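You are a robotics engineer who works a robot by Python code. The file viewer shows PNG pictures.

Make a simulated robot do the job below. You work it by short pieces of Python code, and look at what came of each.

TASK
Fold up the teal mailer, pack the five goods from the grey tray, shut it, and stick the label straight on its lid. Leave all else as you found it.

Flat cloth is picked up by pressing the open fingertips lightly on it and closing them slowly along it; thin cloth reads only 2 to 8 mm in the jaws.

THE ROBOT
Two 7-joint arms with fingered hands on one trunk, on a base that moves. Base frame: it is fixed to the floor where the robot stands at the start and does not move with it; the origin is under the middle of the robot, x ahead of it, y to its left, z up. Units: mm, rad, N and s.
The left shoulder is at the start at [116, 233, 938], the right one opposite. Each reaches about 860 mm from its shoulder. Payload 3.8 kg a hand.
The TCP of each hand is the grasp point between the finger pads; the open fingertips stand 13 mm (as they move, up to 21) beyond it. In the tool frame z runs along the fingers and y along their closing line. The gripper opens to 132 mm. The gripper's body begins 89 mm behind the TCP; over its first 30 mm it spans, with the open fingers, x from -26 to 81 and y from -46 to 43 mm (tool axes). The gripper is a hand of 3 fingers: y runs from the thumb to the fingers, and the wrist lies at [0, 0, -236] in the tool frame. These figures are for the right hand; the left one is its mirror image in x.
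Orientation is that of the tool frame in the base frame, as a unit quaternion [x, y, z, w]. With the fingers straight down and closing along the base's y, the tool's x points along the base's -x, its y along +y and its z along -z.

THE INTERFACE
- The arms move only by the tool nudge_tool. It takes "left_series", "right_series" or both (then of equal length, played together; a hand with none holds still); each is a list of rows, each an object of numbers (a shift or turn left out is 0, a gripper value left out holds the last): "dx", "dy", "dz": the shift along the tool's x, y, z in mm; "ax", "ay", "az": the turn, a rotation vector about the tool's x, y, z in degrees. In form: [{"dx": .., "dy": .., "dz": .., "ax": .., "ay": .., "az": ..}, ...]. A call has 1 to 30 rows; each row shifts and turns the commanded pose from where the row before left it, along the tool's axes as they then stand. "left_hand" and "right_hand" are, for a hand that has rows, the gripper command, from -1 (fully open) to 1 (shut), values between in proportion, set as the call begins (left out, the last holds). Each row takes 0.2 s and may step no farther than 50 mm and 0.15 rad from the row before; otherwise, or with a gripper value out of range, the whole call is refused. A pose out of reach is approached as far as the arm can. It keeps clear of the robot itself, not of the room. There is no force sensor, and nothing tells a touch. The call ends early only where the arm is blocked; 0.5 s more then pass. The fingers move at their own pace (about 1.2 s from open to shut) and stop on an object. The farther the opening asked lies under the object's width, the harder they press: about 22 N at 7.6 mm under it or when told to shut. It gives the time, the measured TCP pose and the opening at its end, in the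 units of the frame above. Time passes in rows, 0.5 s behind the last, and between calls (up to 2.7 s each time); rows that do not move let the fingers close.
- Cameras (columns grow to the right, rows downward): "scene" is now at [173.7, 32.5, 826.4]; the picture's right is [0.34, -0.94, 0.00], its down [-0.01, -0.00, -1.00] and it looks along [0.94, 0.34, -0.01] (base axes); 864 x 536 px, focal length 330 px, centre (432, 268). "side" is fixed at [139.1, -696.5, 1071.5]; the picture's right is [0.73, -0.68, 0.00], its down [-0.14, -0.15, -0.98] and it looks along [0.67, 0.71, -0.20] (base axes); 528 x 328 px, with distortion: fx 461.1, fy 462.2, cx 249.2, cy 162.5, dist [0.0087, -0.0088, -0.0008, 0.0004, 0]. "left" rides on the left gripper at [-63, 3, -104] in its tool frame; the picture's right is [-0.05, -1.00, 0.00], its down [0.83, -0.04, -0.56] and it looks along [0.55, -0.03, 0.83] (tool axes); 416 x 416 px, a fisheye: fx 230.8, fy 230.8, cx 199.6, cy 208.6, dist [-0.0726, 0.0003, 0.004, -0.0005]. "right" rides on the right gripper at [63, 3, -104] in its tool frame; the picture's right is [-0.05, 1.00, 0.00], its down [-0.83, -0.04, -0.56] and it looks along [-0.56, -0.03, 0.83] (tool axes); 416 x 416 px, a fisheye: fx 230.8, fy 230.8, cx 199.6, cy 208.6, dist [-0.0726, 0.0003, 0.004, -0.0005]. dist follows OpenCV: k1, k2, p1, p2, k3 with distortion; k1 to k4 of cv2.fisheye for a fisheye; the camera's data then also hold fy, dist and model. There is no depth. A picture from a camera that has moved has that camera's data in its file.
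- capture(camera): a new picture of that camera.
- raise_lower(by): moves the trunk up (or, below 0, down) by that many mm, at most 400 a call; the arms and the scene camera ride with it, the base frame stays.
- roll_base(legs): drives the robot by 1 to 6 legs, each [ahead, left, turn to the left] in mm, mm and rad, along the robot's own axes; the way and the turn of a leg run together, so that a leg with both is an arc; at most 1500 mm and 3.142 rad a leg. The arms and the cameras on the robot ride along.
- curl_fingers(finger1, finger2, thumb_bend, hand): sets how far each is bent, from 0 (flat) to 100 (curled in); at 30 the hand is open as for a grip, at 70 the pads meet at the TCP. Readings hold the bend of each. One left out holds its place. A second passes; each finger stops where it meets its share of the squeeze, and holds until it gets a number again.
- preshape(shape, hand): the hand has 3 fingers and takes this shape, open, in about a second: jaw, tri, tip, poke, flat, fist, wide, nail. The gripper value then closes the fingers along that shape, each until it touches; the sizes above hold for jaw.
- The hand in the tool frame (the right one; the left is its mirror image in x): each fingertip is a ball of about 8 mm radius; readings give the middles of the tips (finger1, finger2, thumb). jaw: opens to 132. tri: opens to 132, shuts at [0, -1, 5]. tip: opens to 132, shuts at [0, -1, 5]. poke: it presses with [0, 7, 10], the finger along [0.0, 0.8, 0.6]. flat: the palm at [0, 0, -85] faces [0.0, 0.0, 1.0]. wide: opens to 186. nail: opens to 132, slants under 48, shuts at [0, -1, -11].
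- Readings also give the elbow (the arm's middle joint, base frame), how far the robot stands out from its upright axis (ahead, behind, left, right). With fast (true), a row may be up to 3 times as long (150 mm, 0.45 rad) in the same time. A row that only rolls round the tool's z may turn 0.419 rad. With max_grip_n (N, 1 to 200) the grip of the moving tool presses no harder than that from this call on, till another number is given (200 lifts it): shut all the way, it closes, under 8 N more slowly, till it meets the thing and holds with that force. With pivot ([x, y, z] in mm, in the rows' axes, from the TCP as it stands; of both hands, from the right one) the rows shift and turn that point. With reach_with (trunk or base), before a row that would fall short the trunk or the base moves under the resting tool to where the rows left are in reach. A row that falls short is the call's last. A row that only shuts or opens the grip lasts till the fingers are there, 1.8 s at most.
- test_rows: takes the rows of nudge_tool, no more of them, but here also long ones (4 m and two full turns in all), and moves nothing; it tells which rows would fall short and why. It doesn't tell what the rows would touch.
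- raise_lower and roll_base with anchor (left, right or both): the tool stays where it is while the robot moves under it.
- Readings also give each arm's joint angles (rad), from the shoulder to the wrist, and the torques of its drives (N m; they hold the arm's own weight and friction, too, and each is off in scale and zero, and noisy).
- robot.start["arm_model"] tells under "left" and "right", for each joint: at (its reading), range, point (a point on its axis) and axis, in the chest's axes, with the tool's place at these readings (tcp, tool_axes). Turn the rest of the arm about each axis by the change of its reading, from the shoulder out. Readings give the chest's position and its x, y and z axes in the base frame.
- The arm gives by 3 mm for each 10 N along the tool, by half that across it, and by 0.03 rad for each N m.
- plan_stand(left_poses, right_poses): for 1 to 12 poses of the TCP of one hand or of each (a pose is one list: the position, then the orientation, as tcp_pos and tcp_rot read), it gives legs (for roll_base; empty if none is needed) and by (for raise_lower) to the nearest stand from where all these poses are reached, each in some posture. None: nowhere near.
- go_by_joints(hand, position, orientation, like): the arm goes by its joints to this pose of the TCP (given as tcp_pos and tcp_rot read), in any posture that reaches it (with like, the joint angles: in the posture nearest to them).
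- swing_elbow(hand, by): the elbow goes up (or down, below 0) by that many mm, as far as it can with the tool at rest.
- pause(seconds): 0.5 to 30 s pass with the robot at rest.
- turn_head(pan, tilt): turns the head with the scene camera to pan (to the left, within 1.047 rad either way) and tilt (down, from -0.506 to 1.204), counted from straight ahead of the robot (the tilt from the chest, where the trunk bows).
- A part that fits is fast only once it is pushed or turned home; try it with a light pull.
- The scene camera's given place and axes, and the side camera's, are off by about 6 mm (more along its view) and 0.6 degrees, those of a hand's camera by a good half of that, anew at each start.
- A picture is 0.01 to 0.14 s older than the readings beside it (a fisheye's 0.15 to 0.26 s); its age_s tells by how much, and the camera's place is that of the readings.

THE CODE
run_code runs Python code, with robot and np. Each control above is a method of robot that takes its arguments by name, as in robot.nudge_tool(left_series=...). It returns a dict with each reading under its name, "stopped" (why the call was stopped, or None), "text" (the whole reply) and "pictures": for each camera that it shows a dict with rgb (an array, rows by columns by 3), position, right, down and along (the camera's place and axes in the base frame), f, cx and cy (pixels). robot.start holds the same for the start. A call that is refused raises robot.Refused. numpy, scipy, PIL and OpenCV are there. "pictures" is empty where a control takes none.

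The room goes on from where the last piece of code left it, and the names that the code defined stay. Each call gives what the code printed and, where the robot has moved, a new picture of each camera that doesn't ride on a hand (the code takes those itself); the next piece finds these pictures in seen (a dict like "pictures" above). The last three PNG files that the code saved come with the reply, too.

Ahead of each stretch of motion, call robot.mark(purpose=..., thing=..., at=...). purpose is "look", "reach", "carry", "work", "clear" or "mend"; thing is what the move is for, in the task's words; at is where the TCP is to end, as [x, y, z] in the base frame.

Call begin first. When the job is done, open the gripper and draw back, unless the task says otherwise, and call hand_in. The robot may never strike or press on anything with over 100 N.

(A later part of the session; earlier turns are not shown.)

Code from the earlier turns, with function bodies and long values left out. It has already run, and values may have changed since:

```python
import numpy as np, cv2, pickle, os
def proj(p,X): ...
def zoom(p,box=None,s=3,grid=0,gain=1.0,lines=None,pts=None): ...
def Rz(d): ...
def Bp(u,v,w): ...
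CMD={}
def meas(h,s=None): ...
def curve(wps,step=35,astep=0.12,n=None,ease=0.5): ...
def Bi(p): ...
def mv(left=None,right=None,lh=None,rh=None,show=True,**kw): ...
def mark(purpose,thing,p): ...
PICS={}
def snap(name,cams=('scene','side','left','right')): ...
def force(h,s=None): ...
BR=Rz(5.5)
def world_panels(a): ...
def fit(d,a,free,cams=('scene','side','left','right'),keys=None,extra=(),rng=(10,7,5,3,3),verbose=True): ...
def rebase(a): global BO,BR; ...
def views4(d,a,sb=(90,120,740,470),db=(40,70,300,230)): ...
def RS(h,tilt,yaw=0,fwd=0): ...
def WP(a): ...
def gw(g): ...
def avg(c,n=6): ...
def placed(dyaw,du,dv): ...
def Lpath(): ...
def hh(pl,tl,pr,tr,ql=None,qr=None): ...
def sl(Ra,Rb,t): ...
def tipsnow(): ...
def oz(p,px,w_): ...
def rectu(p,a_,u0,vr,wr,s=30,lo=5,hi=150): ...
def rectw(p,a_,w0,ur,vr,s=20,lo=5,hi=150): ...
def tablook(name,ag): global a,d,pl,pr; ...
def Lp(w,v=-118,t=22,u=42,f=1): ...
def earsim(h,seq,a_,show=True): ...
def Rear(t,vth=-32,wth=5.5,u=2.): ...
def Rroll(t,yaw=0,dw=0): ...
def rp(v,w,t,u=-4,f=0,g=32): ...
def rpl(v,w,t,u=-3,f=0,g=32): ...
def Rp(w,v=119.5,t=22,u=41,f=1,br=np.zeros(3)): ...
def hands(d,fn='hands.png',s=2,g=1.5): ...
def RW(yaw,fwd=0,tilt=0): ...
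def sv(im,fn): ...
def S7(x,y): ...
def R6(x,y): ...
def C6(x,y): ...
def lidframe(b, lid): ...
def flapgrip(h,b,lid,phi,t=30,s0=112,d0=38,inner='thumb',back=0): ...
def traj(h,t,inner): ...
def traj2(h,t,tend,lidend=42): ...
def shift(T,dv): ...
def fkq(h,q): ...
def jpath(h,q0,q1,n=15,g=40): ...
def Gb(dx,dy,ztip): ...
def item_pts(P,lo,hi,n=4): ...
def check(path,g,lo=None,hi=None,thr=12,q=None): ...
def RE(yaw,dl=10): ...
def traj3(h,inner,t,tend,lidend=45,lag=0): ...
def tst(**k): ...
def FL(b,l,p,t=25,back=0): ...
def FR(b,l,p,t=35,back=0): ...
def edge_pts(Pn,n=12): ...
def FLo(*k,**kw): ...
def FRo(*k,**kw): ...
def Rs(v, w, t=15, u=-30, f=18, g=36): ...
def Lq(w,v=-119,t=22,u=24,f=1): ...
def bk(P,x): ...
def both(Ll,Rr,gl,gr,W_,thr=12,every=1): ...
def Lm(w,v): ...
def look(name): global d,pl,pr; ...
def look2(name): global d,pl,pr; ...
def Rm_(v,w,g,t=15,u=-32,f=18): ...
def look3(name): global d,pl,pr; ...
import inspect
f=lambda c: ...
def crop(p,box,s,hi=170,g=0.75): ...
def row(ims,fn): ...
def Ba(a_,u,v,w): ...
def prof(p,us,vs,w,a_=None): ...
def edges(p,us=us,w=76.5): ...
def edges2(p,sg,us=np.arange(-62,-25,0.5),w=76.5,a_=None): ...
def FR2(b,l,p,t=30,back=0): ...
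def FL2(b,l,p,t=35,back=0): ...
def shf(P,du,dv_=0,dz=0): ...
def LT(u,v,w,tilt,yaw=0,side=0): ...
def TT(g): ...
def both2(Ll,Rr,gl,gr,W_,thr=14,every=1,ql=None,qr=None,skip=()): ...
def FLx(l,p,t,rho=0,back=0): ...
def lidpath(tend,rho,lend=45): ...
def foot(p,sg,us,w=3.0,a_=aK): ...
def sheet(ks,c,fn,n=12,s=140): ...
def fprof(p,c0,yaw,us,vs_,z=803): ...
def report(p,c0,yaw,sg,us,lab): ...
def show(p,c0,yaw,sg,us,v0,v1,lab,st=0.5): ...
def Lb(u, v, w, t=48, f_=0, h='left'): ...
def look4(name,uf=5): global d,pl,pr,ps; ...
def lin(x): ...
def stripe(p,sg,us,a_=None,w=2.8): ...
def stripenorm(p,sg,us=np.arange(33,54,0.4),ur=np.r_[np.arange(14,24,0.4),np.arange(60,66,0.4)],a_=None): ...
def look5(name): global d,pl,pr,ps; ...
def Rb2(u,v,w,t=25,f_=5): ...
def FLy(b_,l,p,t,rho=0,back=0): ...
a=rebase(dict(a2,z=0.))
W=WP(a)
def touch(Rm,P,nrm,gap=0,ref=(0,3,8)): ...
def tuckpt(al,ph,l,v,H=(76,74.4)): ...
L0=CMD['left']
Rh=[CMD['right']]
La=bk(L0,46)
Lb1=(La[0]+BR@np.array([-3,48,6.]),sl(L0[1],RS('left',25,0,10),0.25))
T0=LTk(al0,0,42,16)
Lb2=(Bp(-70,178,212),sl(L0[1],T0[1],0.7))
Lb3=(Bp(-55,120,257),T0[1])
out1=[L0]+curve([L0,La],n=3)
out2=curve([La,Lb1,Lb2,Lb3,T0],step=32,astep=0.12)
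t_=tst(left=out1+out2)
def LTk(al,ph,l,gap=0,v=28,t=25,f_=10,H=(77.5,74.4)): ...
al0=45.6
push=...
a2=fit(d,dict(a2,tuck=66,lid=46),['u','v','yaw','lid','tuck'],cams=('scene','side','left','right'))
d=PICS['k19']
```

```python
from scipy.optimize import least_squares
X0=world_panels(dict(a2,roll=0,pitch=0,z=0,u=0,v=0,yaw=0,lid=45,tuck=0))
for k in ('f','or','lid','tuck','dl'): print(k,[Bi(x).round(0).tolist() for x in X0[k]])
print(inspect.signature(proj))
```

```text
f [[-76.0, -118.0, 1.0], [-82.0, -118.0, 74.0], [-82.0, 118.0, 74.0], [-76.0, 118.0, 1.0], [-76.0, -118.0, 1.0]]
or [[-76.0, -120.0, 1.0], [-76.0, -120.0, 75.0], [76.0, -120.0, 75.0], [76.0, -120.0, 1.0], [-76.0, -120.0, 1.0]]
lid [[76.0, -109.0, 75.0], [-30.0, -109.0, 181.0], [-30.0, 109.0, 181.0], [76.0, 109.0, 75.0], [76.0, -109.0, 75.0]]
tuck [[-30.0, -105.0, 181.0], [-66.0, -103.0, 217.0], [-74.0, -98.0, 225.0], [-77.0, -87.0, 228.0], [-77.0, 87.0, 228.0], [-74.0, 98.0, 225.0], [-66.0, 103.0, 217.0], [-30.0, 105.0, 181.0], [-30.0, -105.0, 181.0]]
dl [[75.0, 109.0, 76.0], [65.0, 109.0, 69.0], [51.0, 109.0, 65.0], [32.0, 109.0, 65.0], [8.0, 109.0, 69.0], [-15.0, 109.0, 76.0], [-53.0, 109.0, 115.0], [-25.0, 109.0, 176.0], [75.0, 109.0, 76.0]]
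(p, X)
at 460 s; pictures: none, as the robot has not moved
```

```python
def sc(px): return (90+px[0]/2.3,120+px[1]/2.3)
def sd(px): return (40+px[0]/4.5,70+px[1]/4.5)
obs=[('scene','f',3,sc((545,555))),('scene','f',2,sc((484,428))),('scene','lid',1,sc((1085,146))),('scene','lid',2,sc((467,237))),
     ('scene','dl',6,sc((522,398))),('side','or',2,sd((772,310))),('side','or',3,sd((787,452))),('scene','tuck',2,sc((1128,176))),('scene','tuck',5,sc((420,277)))]
keys=['u','v','z','yaw','roll','pitch','lid','tuck']
def res(x):
    aa=dict(a2,**dict(zip(keys,x)));X=world_panels(aa)
    return np.concatenate([np.array(proj(d[c],np.atleast_2d(X[k][i])))[0]-np.array(px) for c,k,i,px in obs])
s_=least_squares(res,[5,-16,20,0,-9,-3,62,38]);print(dict(zip(keys,s_.x.round(1))),np.abs(s_.fun).max())
a4=fit(d,dict(a2,**dict(zip(keys,s_.x))),keys,cams=('scene','side','left','right'),rng=(4,3,3))
X=world_panels(a4)
print({k:[Bi(x).round(0).tolist() for x in X[k][[0,1,2,3]]] for k in ('or','ol','lid')})
views4(d,a4)
```

```text
{'u': np.float64(7.7), 'v': np.float64(-15.7), 'z': np.float64(17.3), 'yaw': np.float64(6.4), 'roll': np.float64(-8.2), 'pitch': np.float64(0.6), 'lid': np.float64(63.9), 'tuck': np.float64(15.4)} 1.7473031115237063
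fit {'u': (6.0, 0.4), 'v': (-18.7, 0.2), 'z': (16.1, 0.3), 'yaw': (5.3, 0.1), 'roll': (-8.9, 0.1), 'pitch': (0.5, 0.2), 'lid': (62.6, 0.2), 'tuck': (17.8, 0.5)} {'scene': 121, 'side': 16, 'left': 49, 'right': 11} med 0.54
{'or': [[-59.0, -143.0, 36.0], [-59.0, -132.0, 110.0], [92.0, -118.0, 108.0], [93.0, -130.0, 35.0]], 'ol': [[-81.0, 93.0, -1.0], [-81.0, 104.0, 72.0], [70.0, 118.0, 71.0], [71.0, 106.0, -2.0]], 'lid': [[91.0, -107.0, 106.0], [-42.0, -109.0, 176.0], [-62.0, 106.0, 142.0], [72.0, 107.0, 72.0]]}
at 460 s; pictures: a.png, b.png, c.png
```

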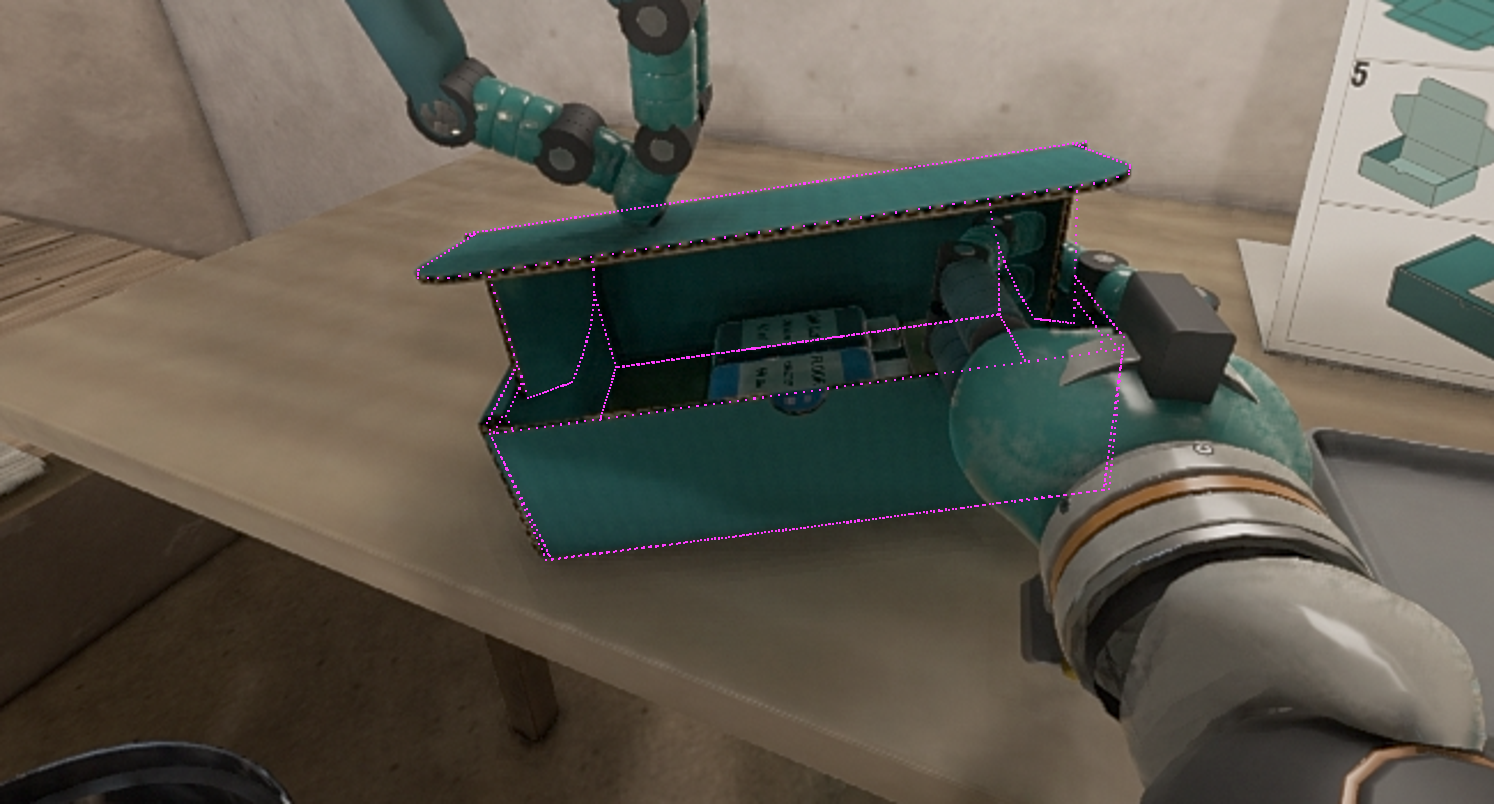

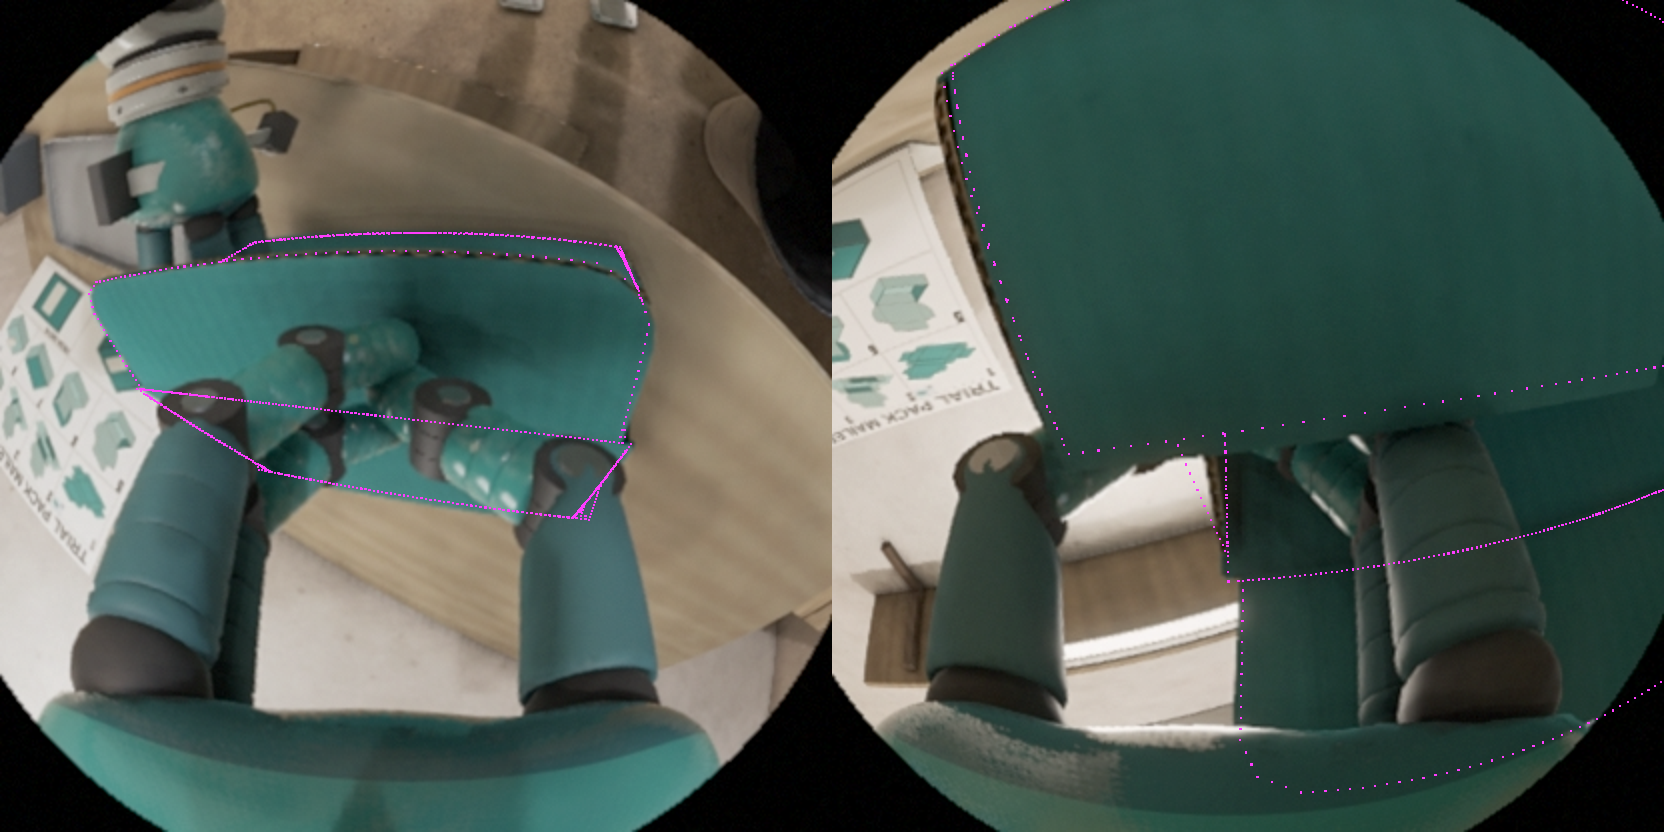

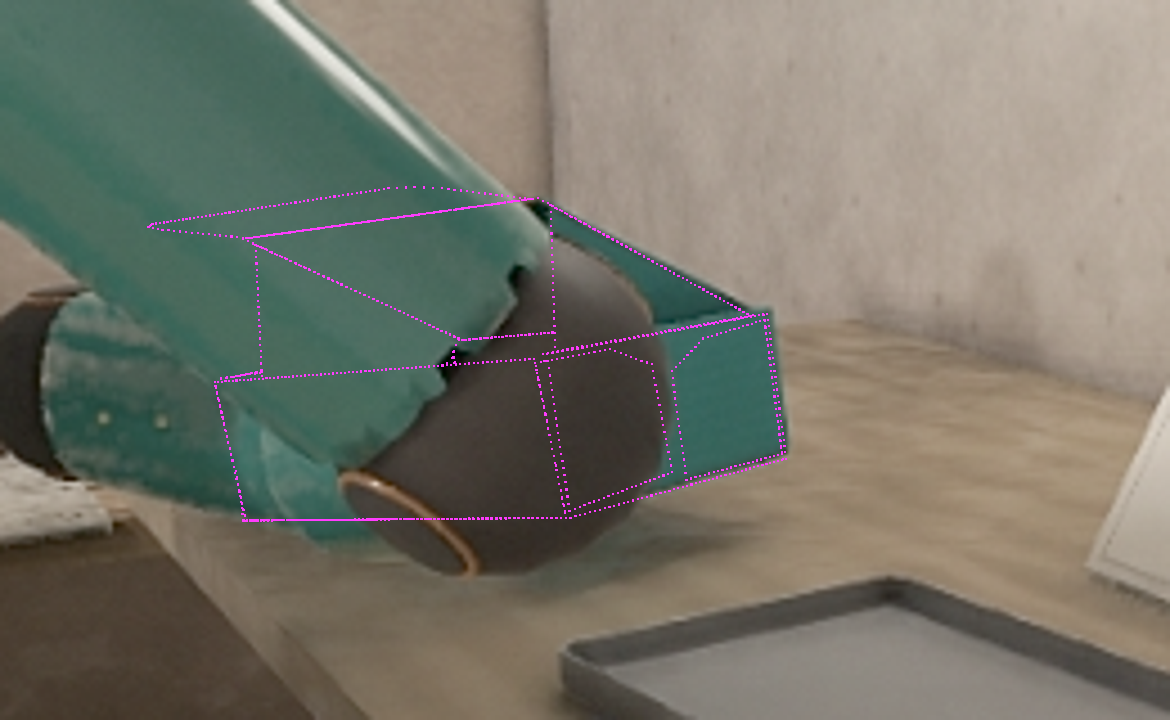

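```python
X=world_panels(a4);e0,e1=X['ol'][0].copy(),X['ol'][3].copy()
Rw,Lw=meas('right'),meas('left')
ed=(e1-e0);yaw_=np.degrees(np.arctan2(ed[1],ed[0]));mid=(e0+e1)/2
cen=mid+120.3*np.array([np.sin(np.radians(yaw_)),-np.cos(np.radians(yaw_)),0]);c_=Bi(cen)
BYo=np.degrees(np.arctan2(BR[1,0],BR[0,0]))
a=rebase(dict(a4,u=c_[0],v=c_[1],yaw=yaw_-BYo,roll=0,pitch=0,z=0.,lid=59,tuck=56,dl=88,dr=92));W=WP(a)
piv=Bp(0,120.3,0);axu=BR[:,0]
from scipy.spatial.transform import Rotation as Rot
def rollp(P,rho,rot=True):
    Rm=Rot.from_rotvec(-axu*np.radians(rho)).as_matrix();return (piv+Rm@(P[0]-piv),Rm@P[1] if rot else P[1])
print('now un-rolled: R',Bi(rollp(Rw,-8.9)[0]).round(1),'L',Bi(rollp(Lw,-8.9)[0]).round(1))
print(Bi(rollp((Bp(0,-120,0),np.eye(3)),8.9)[0]))
# where is the right grip on the flap now?
g=Bi(rollp(Rw,-8.9)[0]);H_,s_v,n_v=lidframe(90,62.6);print('s,d',(g-H_)@s_v,(g-H_)@n_v)
for al,ph,l in ((27.4,18,30),(27.4,18,34),(27.4,18,38)):
    P,n=tuckpt(al,ph,l,44,(76,74.4));T_=rollp(touch(rollp((Lw[0],Lw[1]),-8.9)[1],P,n),8.9);print(l,Bi(T_[0]).round(1),Bi(Lw[0]).round(1))
```

```text
BO [686.45 203.53 800.2 ] yaw 11.54
now un-rolled: R [-36.8 -99.7  88.2] L [-85.1  36.3 164.3]
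[   0.   -117.11   37.18]
s,d 106.5263256241618 39.525960168110004
30 [-86.2  75.9 175.8] [-85.1  62.8 175.3]
34 [-90.2  76.  176.5] [-85.1  62.8 175.3]
38 [-94.1  76.1 177.1] [-85.1  62.8 175.3]
at 460 s; pictures: none, as the robot has not moved
```

```python
import inspect
d=snap('m0')
print(d.keys())
row([zoom(d['scene'],(250,60,650,400),2) if False else d['scene']['rgb']],'s.png') if False else None
from PIL import Image
Image.fromarray(d['scene']['rgb'].astype(np.uint8)).resize((1728,1072),Image.LANCZOS).save('sc.png')
Image.fromarray(d['side']['rgb'].astype(np.uint8)).resize((1584,984),Image.LANCZOS).save('sd.png')
Image.fromarray(np.hstack([d['left']['rgb'],d['right']['rgb']]).astype(np.uint8)).resize((1664,832),Image.LANCZOS).save('hd.png')
print(force('left'),force('right'))
```

```text
dict_keys(['scene', 'side', 'left', 'right', 'st'])
[-1.8  0.1  7.9] [-0.4  1.8 -8.1]
at 460 s; pictures: sc.png, sd.png, hd.png
```

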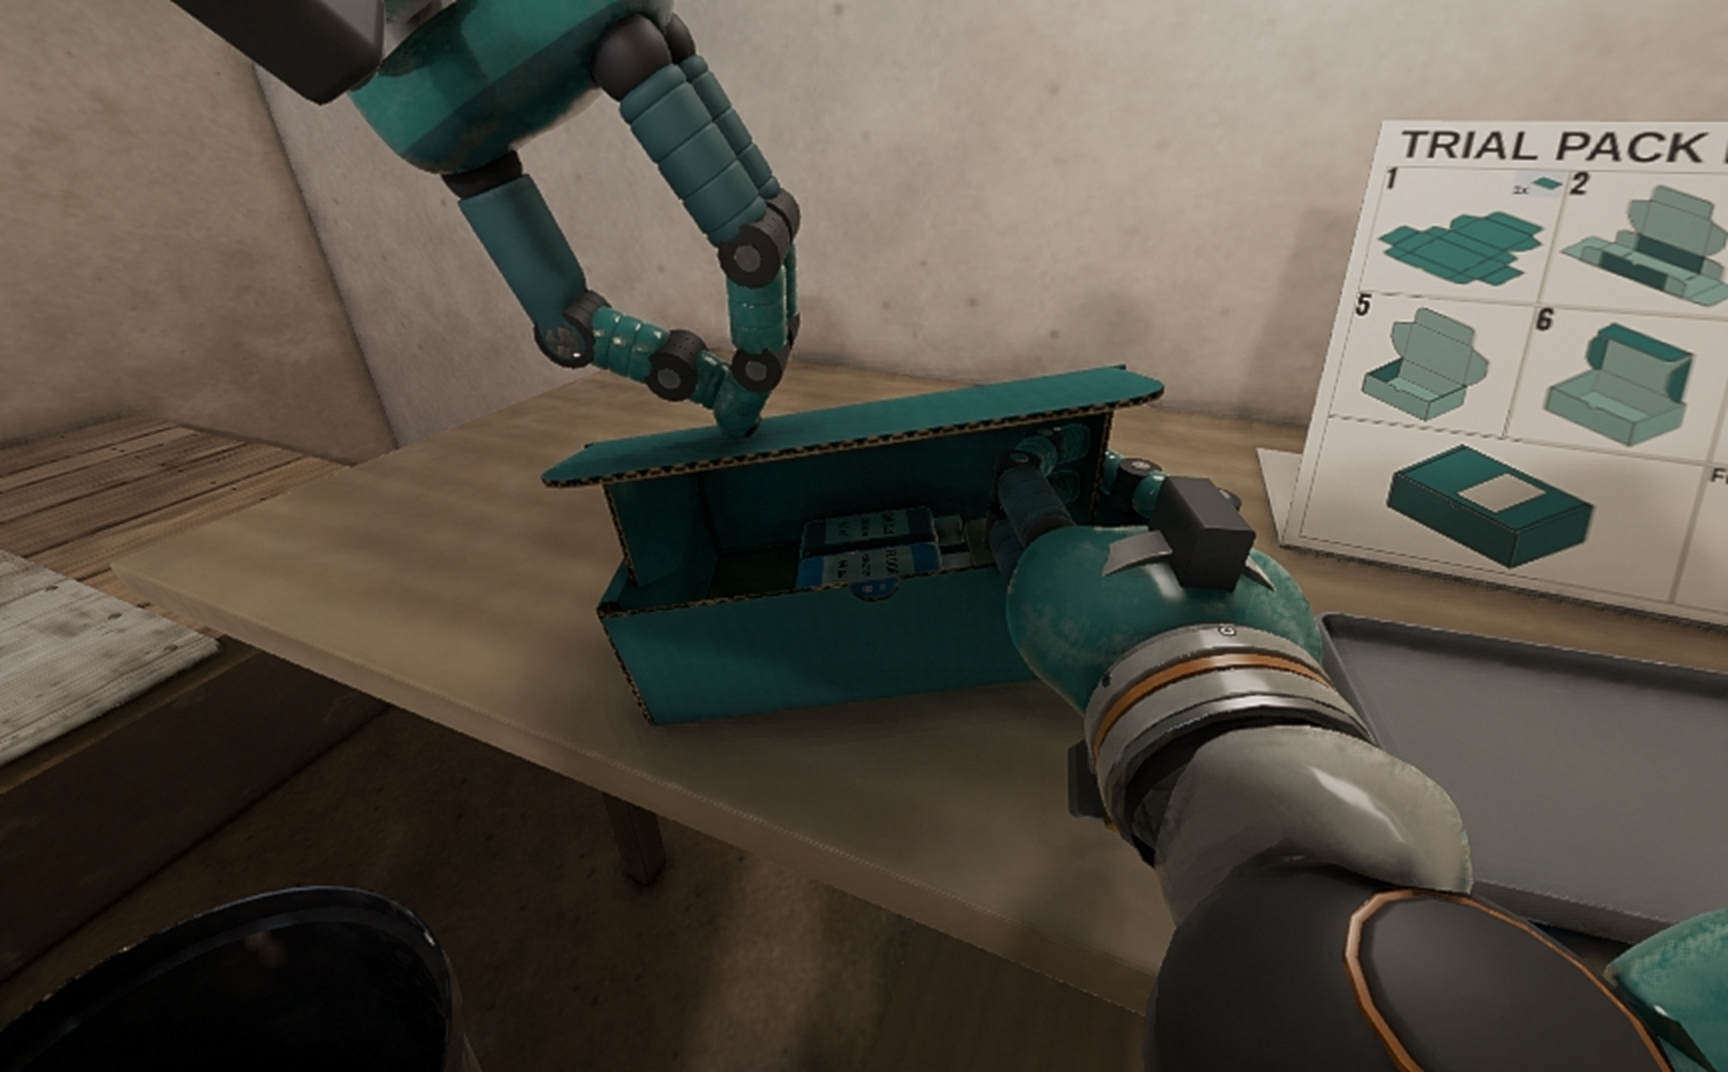

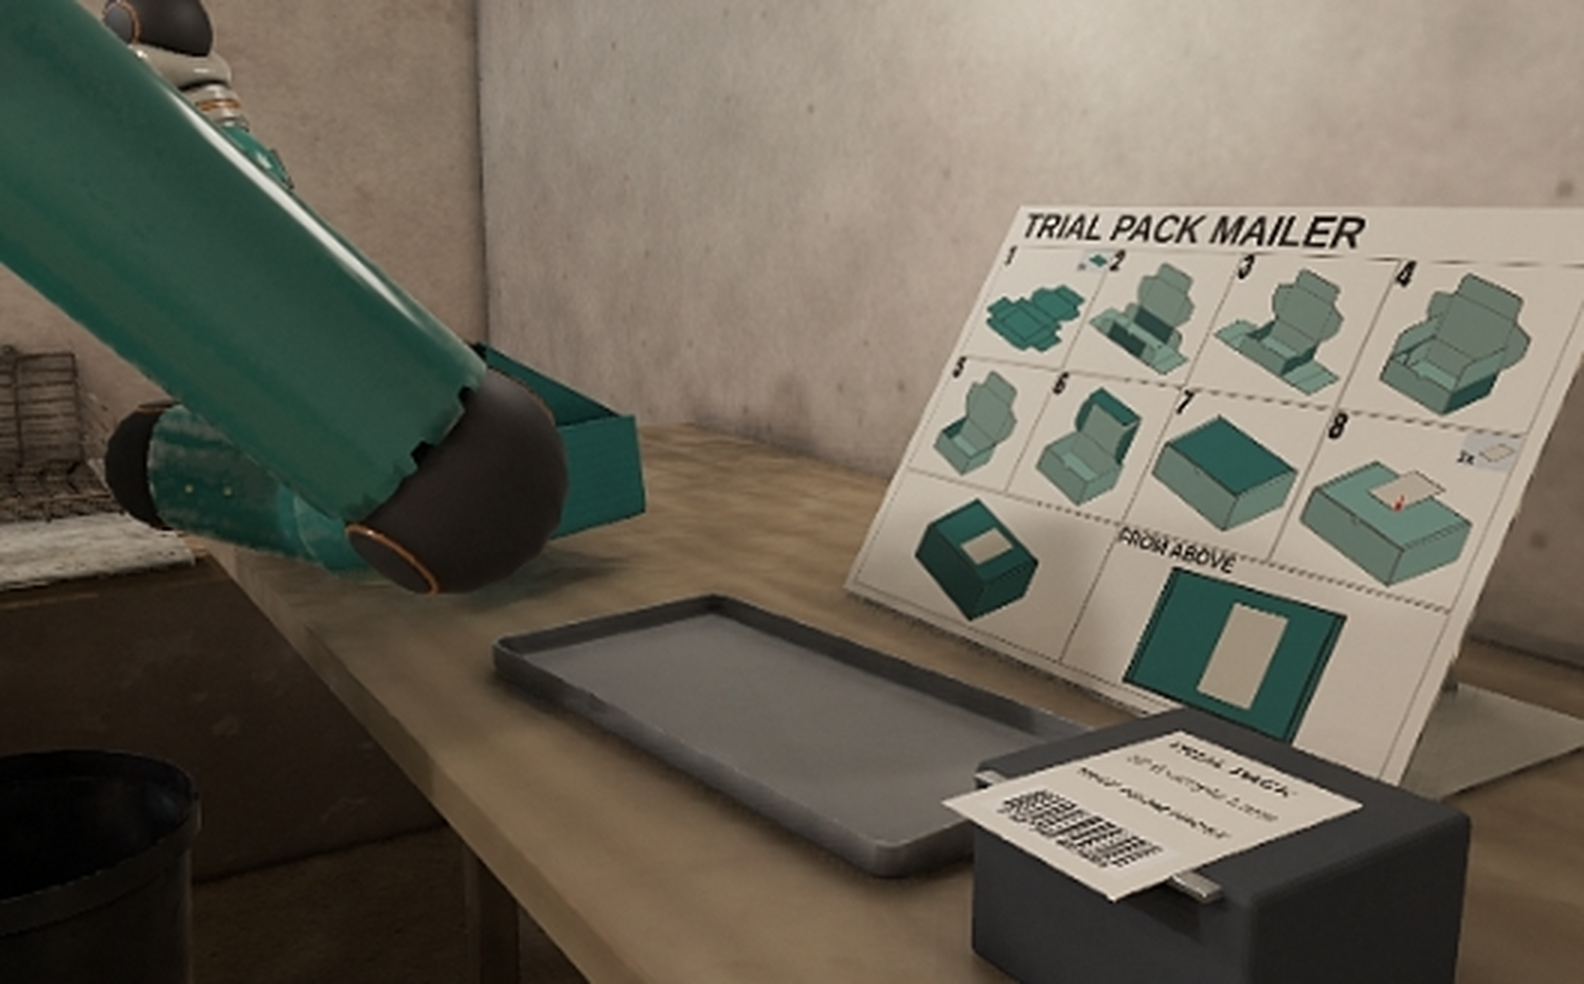

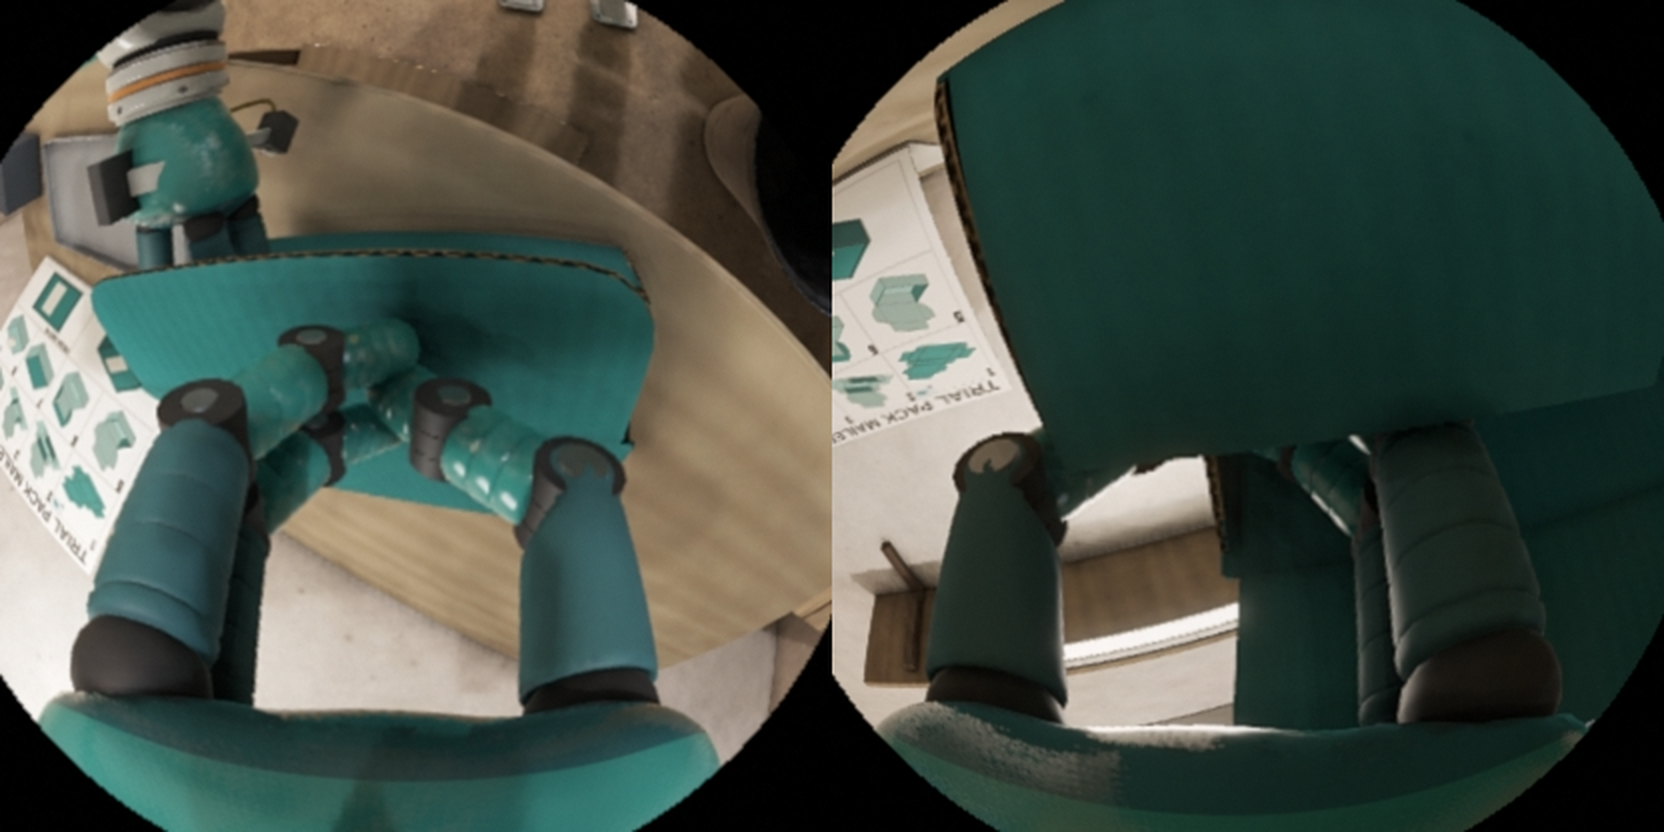

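```python
print(Bi(CMD['left'][0]),Bi(CMD['right'][0]),Bi(meas('left')[0]),Bi(meas('right')[0]))
L0=CMD['left'];R0=CMD['right']
L0u=rollp(L0,-8.9);R0u=rollp(R0,-8.9)
print(Bi(L0u[0]),Bi(R0u[0]))
H_=(76,74.4)
ref0=rollp(LTk(27.4,18,29,0,31,25,10,H_),8.9)
print('model start',Bi(ref0[0]))
def Lpath(s,gap=-1.5):
    rho=8.9*(1-min(1,s/0.8));al=27.4+(31-27.4)*min(1,s/0.8)
    ph=18+(56-18)*s**1.3
    t=25+10*s;f_=10-43*s;l=29+33*s
    P,n=tuckpt(al,ph,l,31,H_)
    Rw=RS('left',t,0,f_)
    Rm=Rot.from_rotvec(-axu*np.radians(-rho)).as_matrix()@Rw
    return rollp(touch(Rm,P,n,gap),rho),rho,al,ph
def Rpath(s):
    k=min(1,s/0.8);rho=8.9*(1-k)
    pu=Bi(R0u[0])*(1-k)+np.array([-33.5,-100,95.5])*k
    return (rollp((Bp(*pu),R0[1]),rho,False)[0],R0[1])
N=10
print(Bi(Lpath(0)[0][0]),Bi(Rpath(0)[0]))
off=L0[0]-Lpath(0)[0][0];print('off',BR.T@off, np.degrees(Rot.from_matrix(L0[1].T@Lpath(0)[0][1]).magnitude()))
Ls=[];Rs=[]
for i in range(1,N+1):
    s=i/N;P=Lpath(s)[0];Ls.append((P[0]+off*(1-s)**2,P[1]));Rs.append(Rpath(s))
print(tst(left=Ls,right=Rs))
Wf=lambda i:WP(dict(a,lid=90-Lpath((i+1)/N)[2],tuck=Lpath((i+1)/N)[3]))
both2(Ls,Rs,0,0,Wf);
```

```text
[-85.66  62.41 172.39] [-37.04 -85.   121.7 ] [-85.12  62.76 175.3 ] [-36.77 -83.37 121.2 ]
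[-85.66  36.44 161.36] [ -37.04 -101.36   88.48]
model start [-85.85  63.75 176.65]
[-86.05  62.72 176.45] [-37.04 -85.   121.7 ]
off [ 0.39 -0.31 -4.06] 5.217040375033577
every row is in reach
0 [-89.  59. 171.] {'tuck': (4.2, 'th.14')} [-1.81  1.54  2.92] 0.0 | [-37. -87. 119.] {'lid': (-9.4, 'f2.14'), 'tuck': (3.0, 'f2.4'), 'dr': (-8.7, 'th.9')} [-0.85 -1.54  0.08] 0.0 hh 77.7
1 [-92.  56. 169.] {'tuck': (1.5, 'th.14')} [-1.75  1.55  2.91] 0.0 | [-36. -89. 115.] {'lid': (-5.8, 'f2.14'), 'tuck': (6.7, 'f2.4'), 'dr': (-10.6, 'th.9')} [-0.86 -1.53  0.1 ] 0.0 hh 76.7
2 [-95.  53. 165.] {'tuck': (-1.5, 'th.14')} [-1.69  1.55  2.9 ] 0.0 | [-36. -91. 112.] {'lid': (-2.3, 'f2.14'), 'tuck': (10.2, 'f2.4'), 'dr': (-9.3, 'th.11')} [-0.86 -1.52  0.11] 0.0 hh 75.4
3 [-97.  50. 165.] {'tuck': (-0.6, 'th.14')} [-1.63  1.56  2.89] 0.0 | [-35. -93. 109.] {'f': (12.1, 'f1.3'), 'lid': (1.3, 'f2.14'), 'tuck': (13.7, 'f2.4'), 'dr': (-8.7, 'th.12')} [-0.87 -1.52  0.12] 0.0 hh 75.9
4 [-100.   47.  164.] {'tuck': (0.2, 'th.14')} [-1.58  1.57  2.88] 0.0 | [-35. -95. 106.] {'f': (8.8, 'f1.3'), 'lid': (4.8, 'f2.14'), 'dr': (-8.8, 'th.12')} [-0.87 -1.51  0.13] 0.0 hh 76.1
5 [-103.   44.  162.] {'tuck': (0.7, 'th.14')} [-1.53  1.58  2.88] 0.0 | [-34. -97. 102.] {'f': (5.4, 'f1.3'), 'lid': (8.3, 'f2.14'), 'dr': (-9.5, 'th.13')} [-0.88 -1.51  0.14] 0.0 hh 76.1
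6 [-106.   41.  159.] {'tuck': (1.1, 'th.14')} [-1.48  1.59  2.88] 0.0 | [-34. -98.  99.] {'f': (2.1, 'f1.3'), 'lid': (11.9, 'f2.14'), 'dr': (-9.3, 'th.14'), 'or': (12.4, 'th.8'), 'sr': (12.4, 'th.8'), 'ir': (12.7, 'th.9')} [-0.88 -1.5   0.15] 0.0 hh 75.8
7 [-108.   38.  155.] {'tuck': (0.5, 'f1.14')} [-1.44  1.6   2.87] 0.0 | [ -34. -100.   95.] {'f': (-1.4, 'f1.3'), 'efr': (12.3, 'th.9'), 'dr': (-8.4, 'th.14'), 'or': (9.0, 'th.9'), 'sr': (9.0, 'th.9'), 'ir': (9.8, 'th.9'), 'table': (13.9, 'body10')} [-0.88 -1.5   0.16] 0.0 hh 75.0
8 [-112.   38.  151.] {'tuck': (0.6, 'f1.14')} [-1.39  1.61  2.87] 0.0 | [ -34. -100.   95.] {'f': (-1.4, 'f1.3'), 'efr': (12.3, 'th.9'), 'tuck': (9.7, 'f2.0'), 'dr': (-8.4, 'th.14'), 'or': (9.0, 'th.9'), 'sr': (9.0, 'th.9'), 'ir': (9.8, 'th.9'), 'table': (13.9, 'body10')} [-0.88 -1.5   0.16] 0.0 hh 73.7
9 [-114.   38.  146.] {'tuck': (0.5, 'f1.14')} [-1.35  1.62  2.86] 0.0 | [ -34. -100.   95.] {'f': (-1.4, 'f1.3'), 'efr': (12.3, 'th.9'), 'tuck': (4.5, 'f2.1'), 'dr': (-8.4, 'th.14'), 'or': (9.0, 'th.9'), 'sr': (9.0, 'th.9'), 'ir': (9.8, 'th.9'), 'table': (13.9, 'body10')} [-0.88 -1.5   0.16] 0.0 hh 72.2
at 460 s; pictures: scene, side
```

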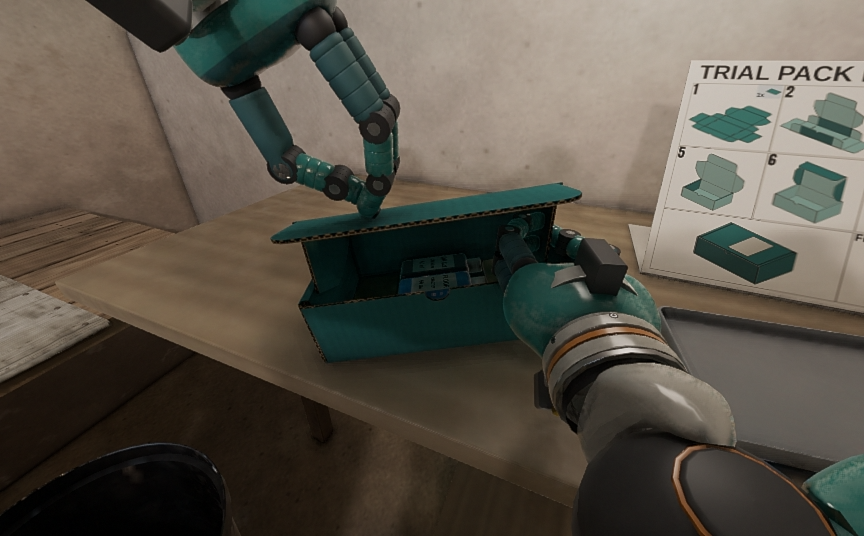

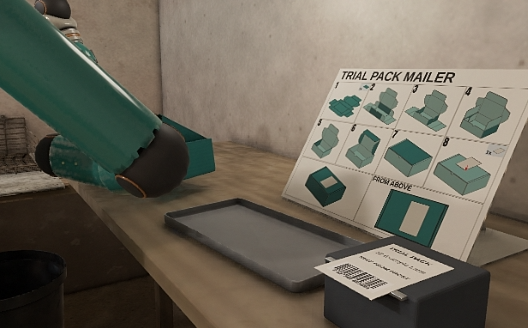

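```python
dR=Lpath(0)[0][1].T@L0[1]
Ls=[];Rs=[]
for i in range(1,N+1):
    s=i/N;P=Lpath(s)[0]
    Ls.append((P[0]+off*(1-s)**2,P[1]@sl(dR,np.eye(3),s)))
    Q=Rpath(s);Rs.append((Q[0],Rz(4*min(1,s/0.8))@Q[1]))
print(tst(left=Ls,right=Rs))
mark('mend','teal mailer: set it level and fold the tuck flap',Ls[-1][0])
r=mv(left=Ls,right=Rs)
print(force('left'),force('right'))
def look(name,a_=None):
    global d
    d=snap(name)
    Image.fromarray(d['scene']['rgb'].astype(np.uint8)[60:460,180:700]).resize((1560,1200),Image.LANCZOS).point(lambda x:min(255,int(255*(x/200)**0.8))).save('sc.png')
    Image.fromarray(np.hstack([d['left']['rgb'],d['right']['rgb']]).astype(np.uint8)).resize((1664,832),Image.LANCZOS).point(lambda x:min(255,int(255*(x/220)**0.8))).save('hd.png')
look('m1')
```

```text
every row is in reach
t 462.6 stopped: None chest [168.6, 142.2, 1178.0]
left box [-115.1   38.   151. ] err [-0.7  0.   5.1] fkerr [ 1.1 -0.5  5.2] rot [-0.9 -0.2 -0.3] F [ 0.9 -2.4 13.8] gap 0.0 wide [73.0, 72.0, 71.0]
   tips [[-125.7, 34.8, 156.2], [-105.9, 31.7, 143.0], [-116.7, 37.6, 148.8]] tool [[-11.7, 2.0, 3.1], [12.1, 4.0, 5.0], [-0.2, -1.2, 2.5]] q [0.969, 0.661, -0.571, 1.648, -1.339, 1.611, 2.85]
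right box [-33.6 -98.4  93.4] err [-0.1  1.6 -2.1] fkerr [-0.1  1.6 -2.5] rot [ 0.1 -0.4  0.2] F [-1.6  2.7 -9.1] gap 1.1 wide [71.0, 72.0, 69.0]
   tips [[-28.5, -92.3, 81.3], [-30.6, -95.7, 105.0], [-29.8, -108.9, 93.4]] tool [[12.3, 5.8, 4.9], [-11.5, 3.2, 3.0], [-0.3, -10.4, 4.1]] q [0.773, 0.684, -1.391, 1.983, -0.894, -1.419, 0.206]
[ 0.9 -2.4 13.8] [-1.6  2.7 -9.1]
at 463 s; pictures: scene, side, sc.png, hd.png
```

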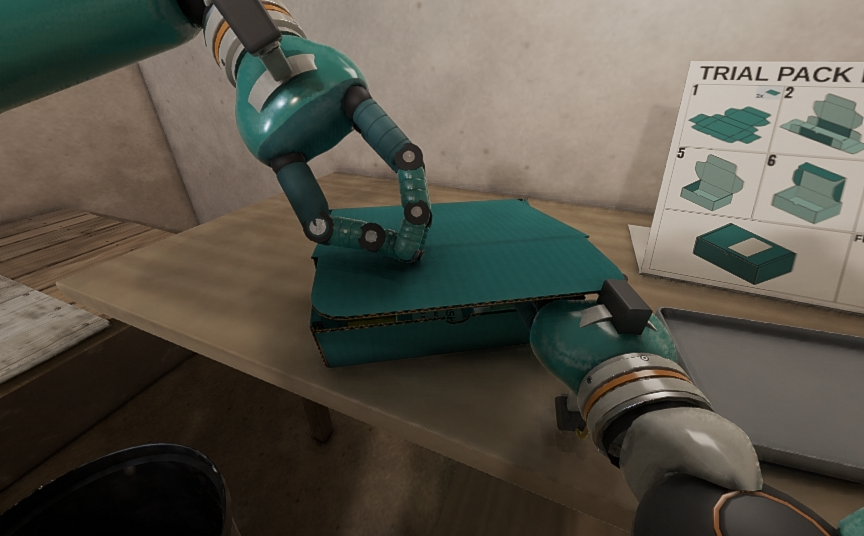

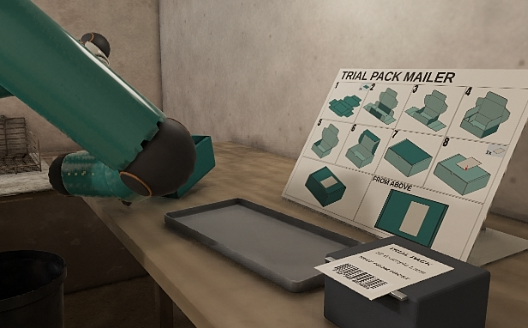

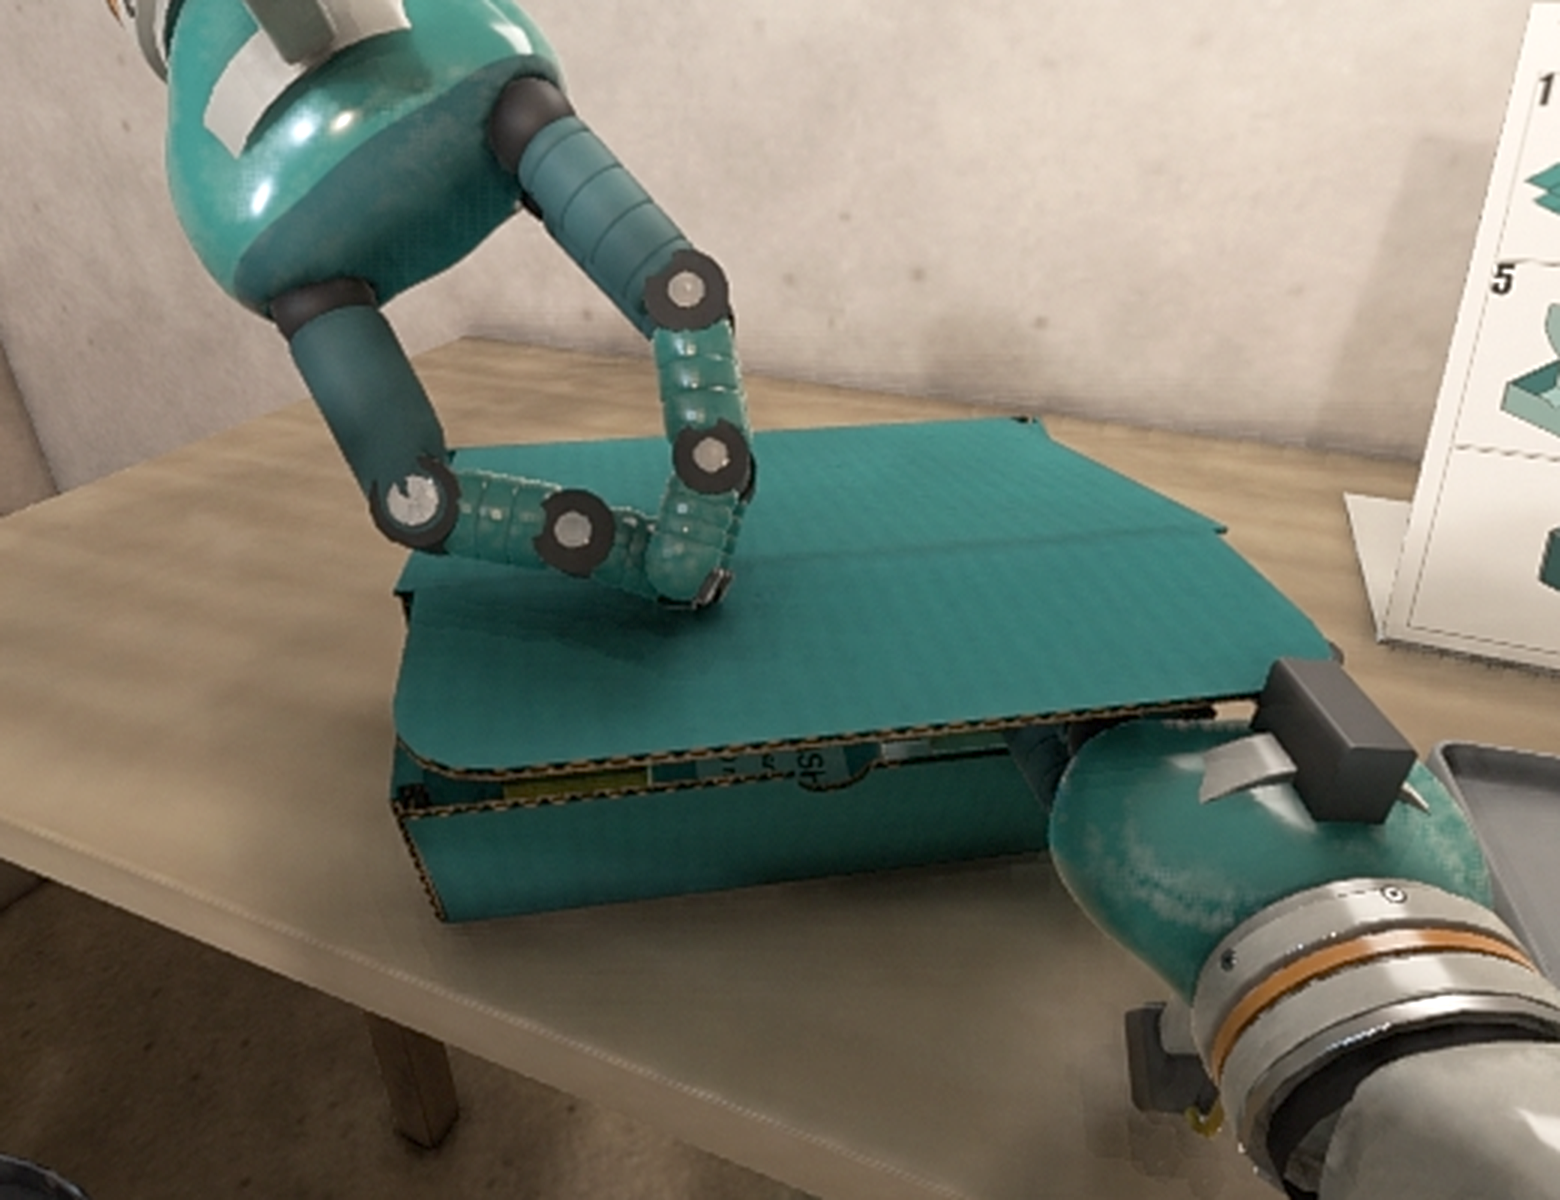

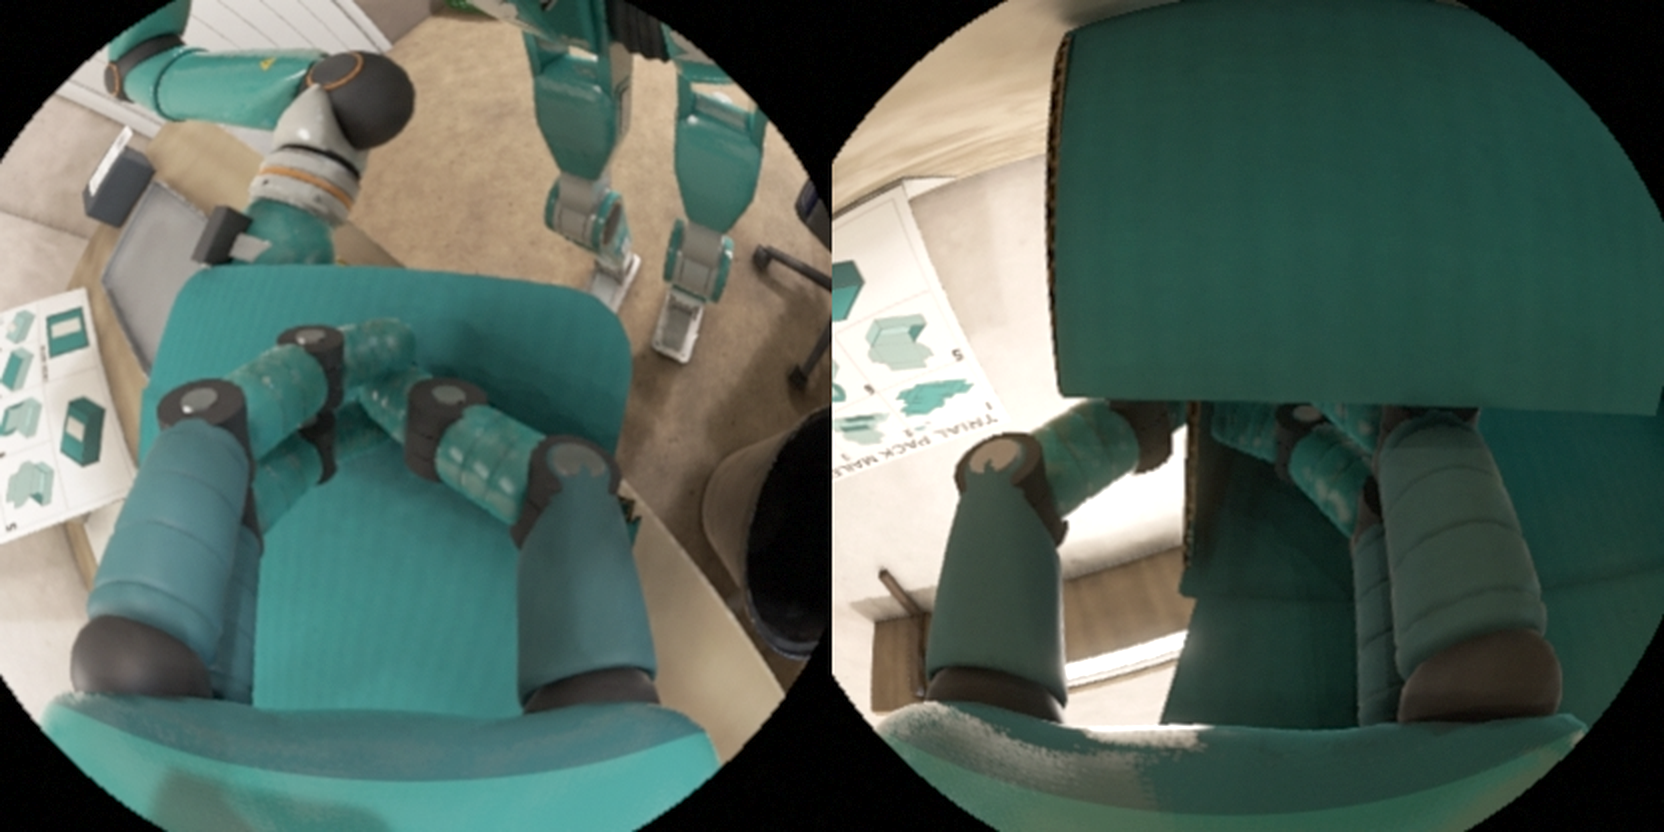

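```python
import io,contextlib
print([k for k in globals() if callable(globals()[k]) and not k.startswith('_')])
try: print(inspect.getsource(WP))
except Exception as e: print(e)
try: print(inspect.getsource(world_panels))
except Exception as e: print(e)
W_=WP(dict(a,pitch=10))
print(type(W_), list(W_.keys()) if isinstance(W_,dict) else W_[:2])
```

```text
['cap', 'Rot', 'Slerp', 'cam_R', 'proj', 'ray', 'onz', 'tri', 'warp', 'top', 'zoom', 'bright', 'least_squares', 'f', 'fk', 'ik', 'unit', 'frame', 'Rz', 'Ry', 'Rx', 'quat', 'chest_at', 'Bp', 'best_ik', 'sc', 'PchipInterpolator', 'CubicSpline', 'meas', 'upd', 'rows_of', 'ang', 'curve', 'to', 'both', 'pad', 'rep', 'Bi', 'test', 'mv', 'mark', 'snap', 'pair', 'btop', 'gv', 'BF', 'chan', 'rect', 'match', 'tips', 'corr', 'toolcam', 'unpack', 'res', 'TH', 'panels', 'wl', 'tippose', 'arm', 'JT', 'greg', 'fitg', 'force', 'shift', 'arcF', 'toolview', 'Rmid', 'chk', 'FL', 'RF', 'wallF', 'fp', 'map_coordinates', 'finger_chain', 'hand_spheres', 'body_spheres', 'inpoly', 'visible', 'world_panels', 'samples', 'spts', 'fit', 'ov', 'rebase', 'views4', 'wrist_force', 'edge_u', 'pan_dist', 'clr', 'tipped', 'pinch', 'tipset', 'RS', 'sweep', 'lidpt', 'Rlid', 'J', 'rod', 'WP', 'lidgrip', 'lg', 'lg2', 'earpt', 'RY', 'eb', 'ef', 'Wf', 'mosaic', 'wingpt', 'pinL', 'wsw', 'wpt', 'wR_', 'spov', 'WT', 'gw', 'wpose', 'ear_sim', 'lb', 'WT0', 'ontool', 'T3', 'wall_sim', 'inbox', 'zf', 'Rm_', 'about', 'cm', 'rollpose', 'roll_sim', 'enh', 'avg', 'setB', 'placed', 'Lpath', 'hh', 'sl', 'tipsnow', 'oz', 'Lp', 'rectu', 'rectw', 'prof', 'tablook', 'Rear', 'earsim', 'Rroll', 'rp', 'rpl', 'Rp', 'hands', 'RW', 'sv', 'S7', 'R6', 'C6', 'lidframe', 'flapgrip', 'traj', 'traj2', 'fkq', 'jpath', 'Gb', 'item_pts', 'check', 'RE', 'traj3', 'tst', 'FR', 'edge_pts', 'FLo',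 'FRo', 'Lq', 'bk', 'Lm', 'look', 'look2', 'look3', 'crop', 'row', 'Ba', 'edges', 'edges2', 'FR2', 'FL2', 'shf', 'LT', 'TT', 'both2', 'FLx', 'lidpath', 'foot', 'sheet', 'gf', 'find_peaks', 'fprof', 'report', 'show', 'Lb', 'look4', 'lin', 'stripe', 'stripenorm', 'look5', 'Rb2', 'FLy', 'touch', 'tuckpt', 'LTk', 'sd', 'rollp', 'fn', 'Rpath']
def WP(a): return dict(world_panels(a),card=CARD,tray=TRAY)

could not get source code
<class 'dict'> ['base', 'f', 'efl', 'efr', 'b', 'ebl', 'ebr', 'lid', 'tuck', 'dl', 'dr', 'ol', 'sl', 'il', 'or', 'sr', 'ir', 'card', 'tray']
at 463 s; pictures: none, as the robot has not moved
```

```python
print(W_['base'])
print(W_['tuck'])
```

```text
[[637.3   71.03 814.48]
 [783.97 100.96 788.09]
 [735.97 336.12 788.09]
 [589.31 306.18 814.48]
 [637.3   71.03 814.48]]
[[682.01  95.97 959.48]
 [634.39  87.78 946.54]
 [622.97  90.56 943.69]
 [616.04 100.37 942.4 ]
 [581.24 270.85 942.4 ]
 [583.78 282.6  943.69]
 [593.19 289.62 946.54]
 [640.21 300.75 959.48]
 [682.01  95.97 959.48]]
at 463 s; pictures: none, as the robot has not moved
```

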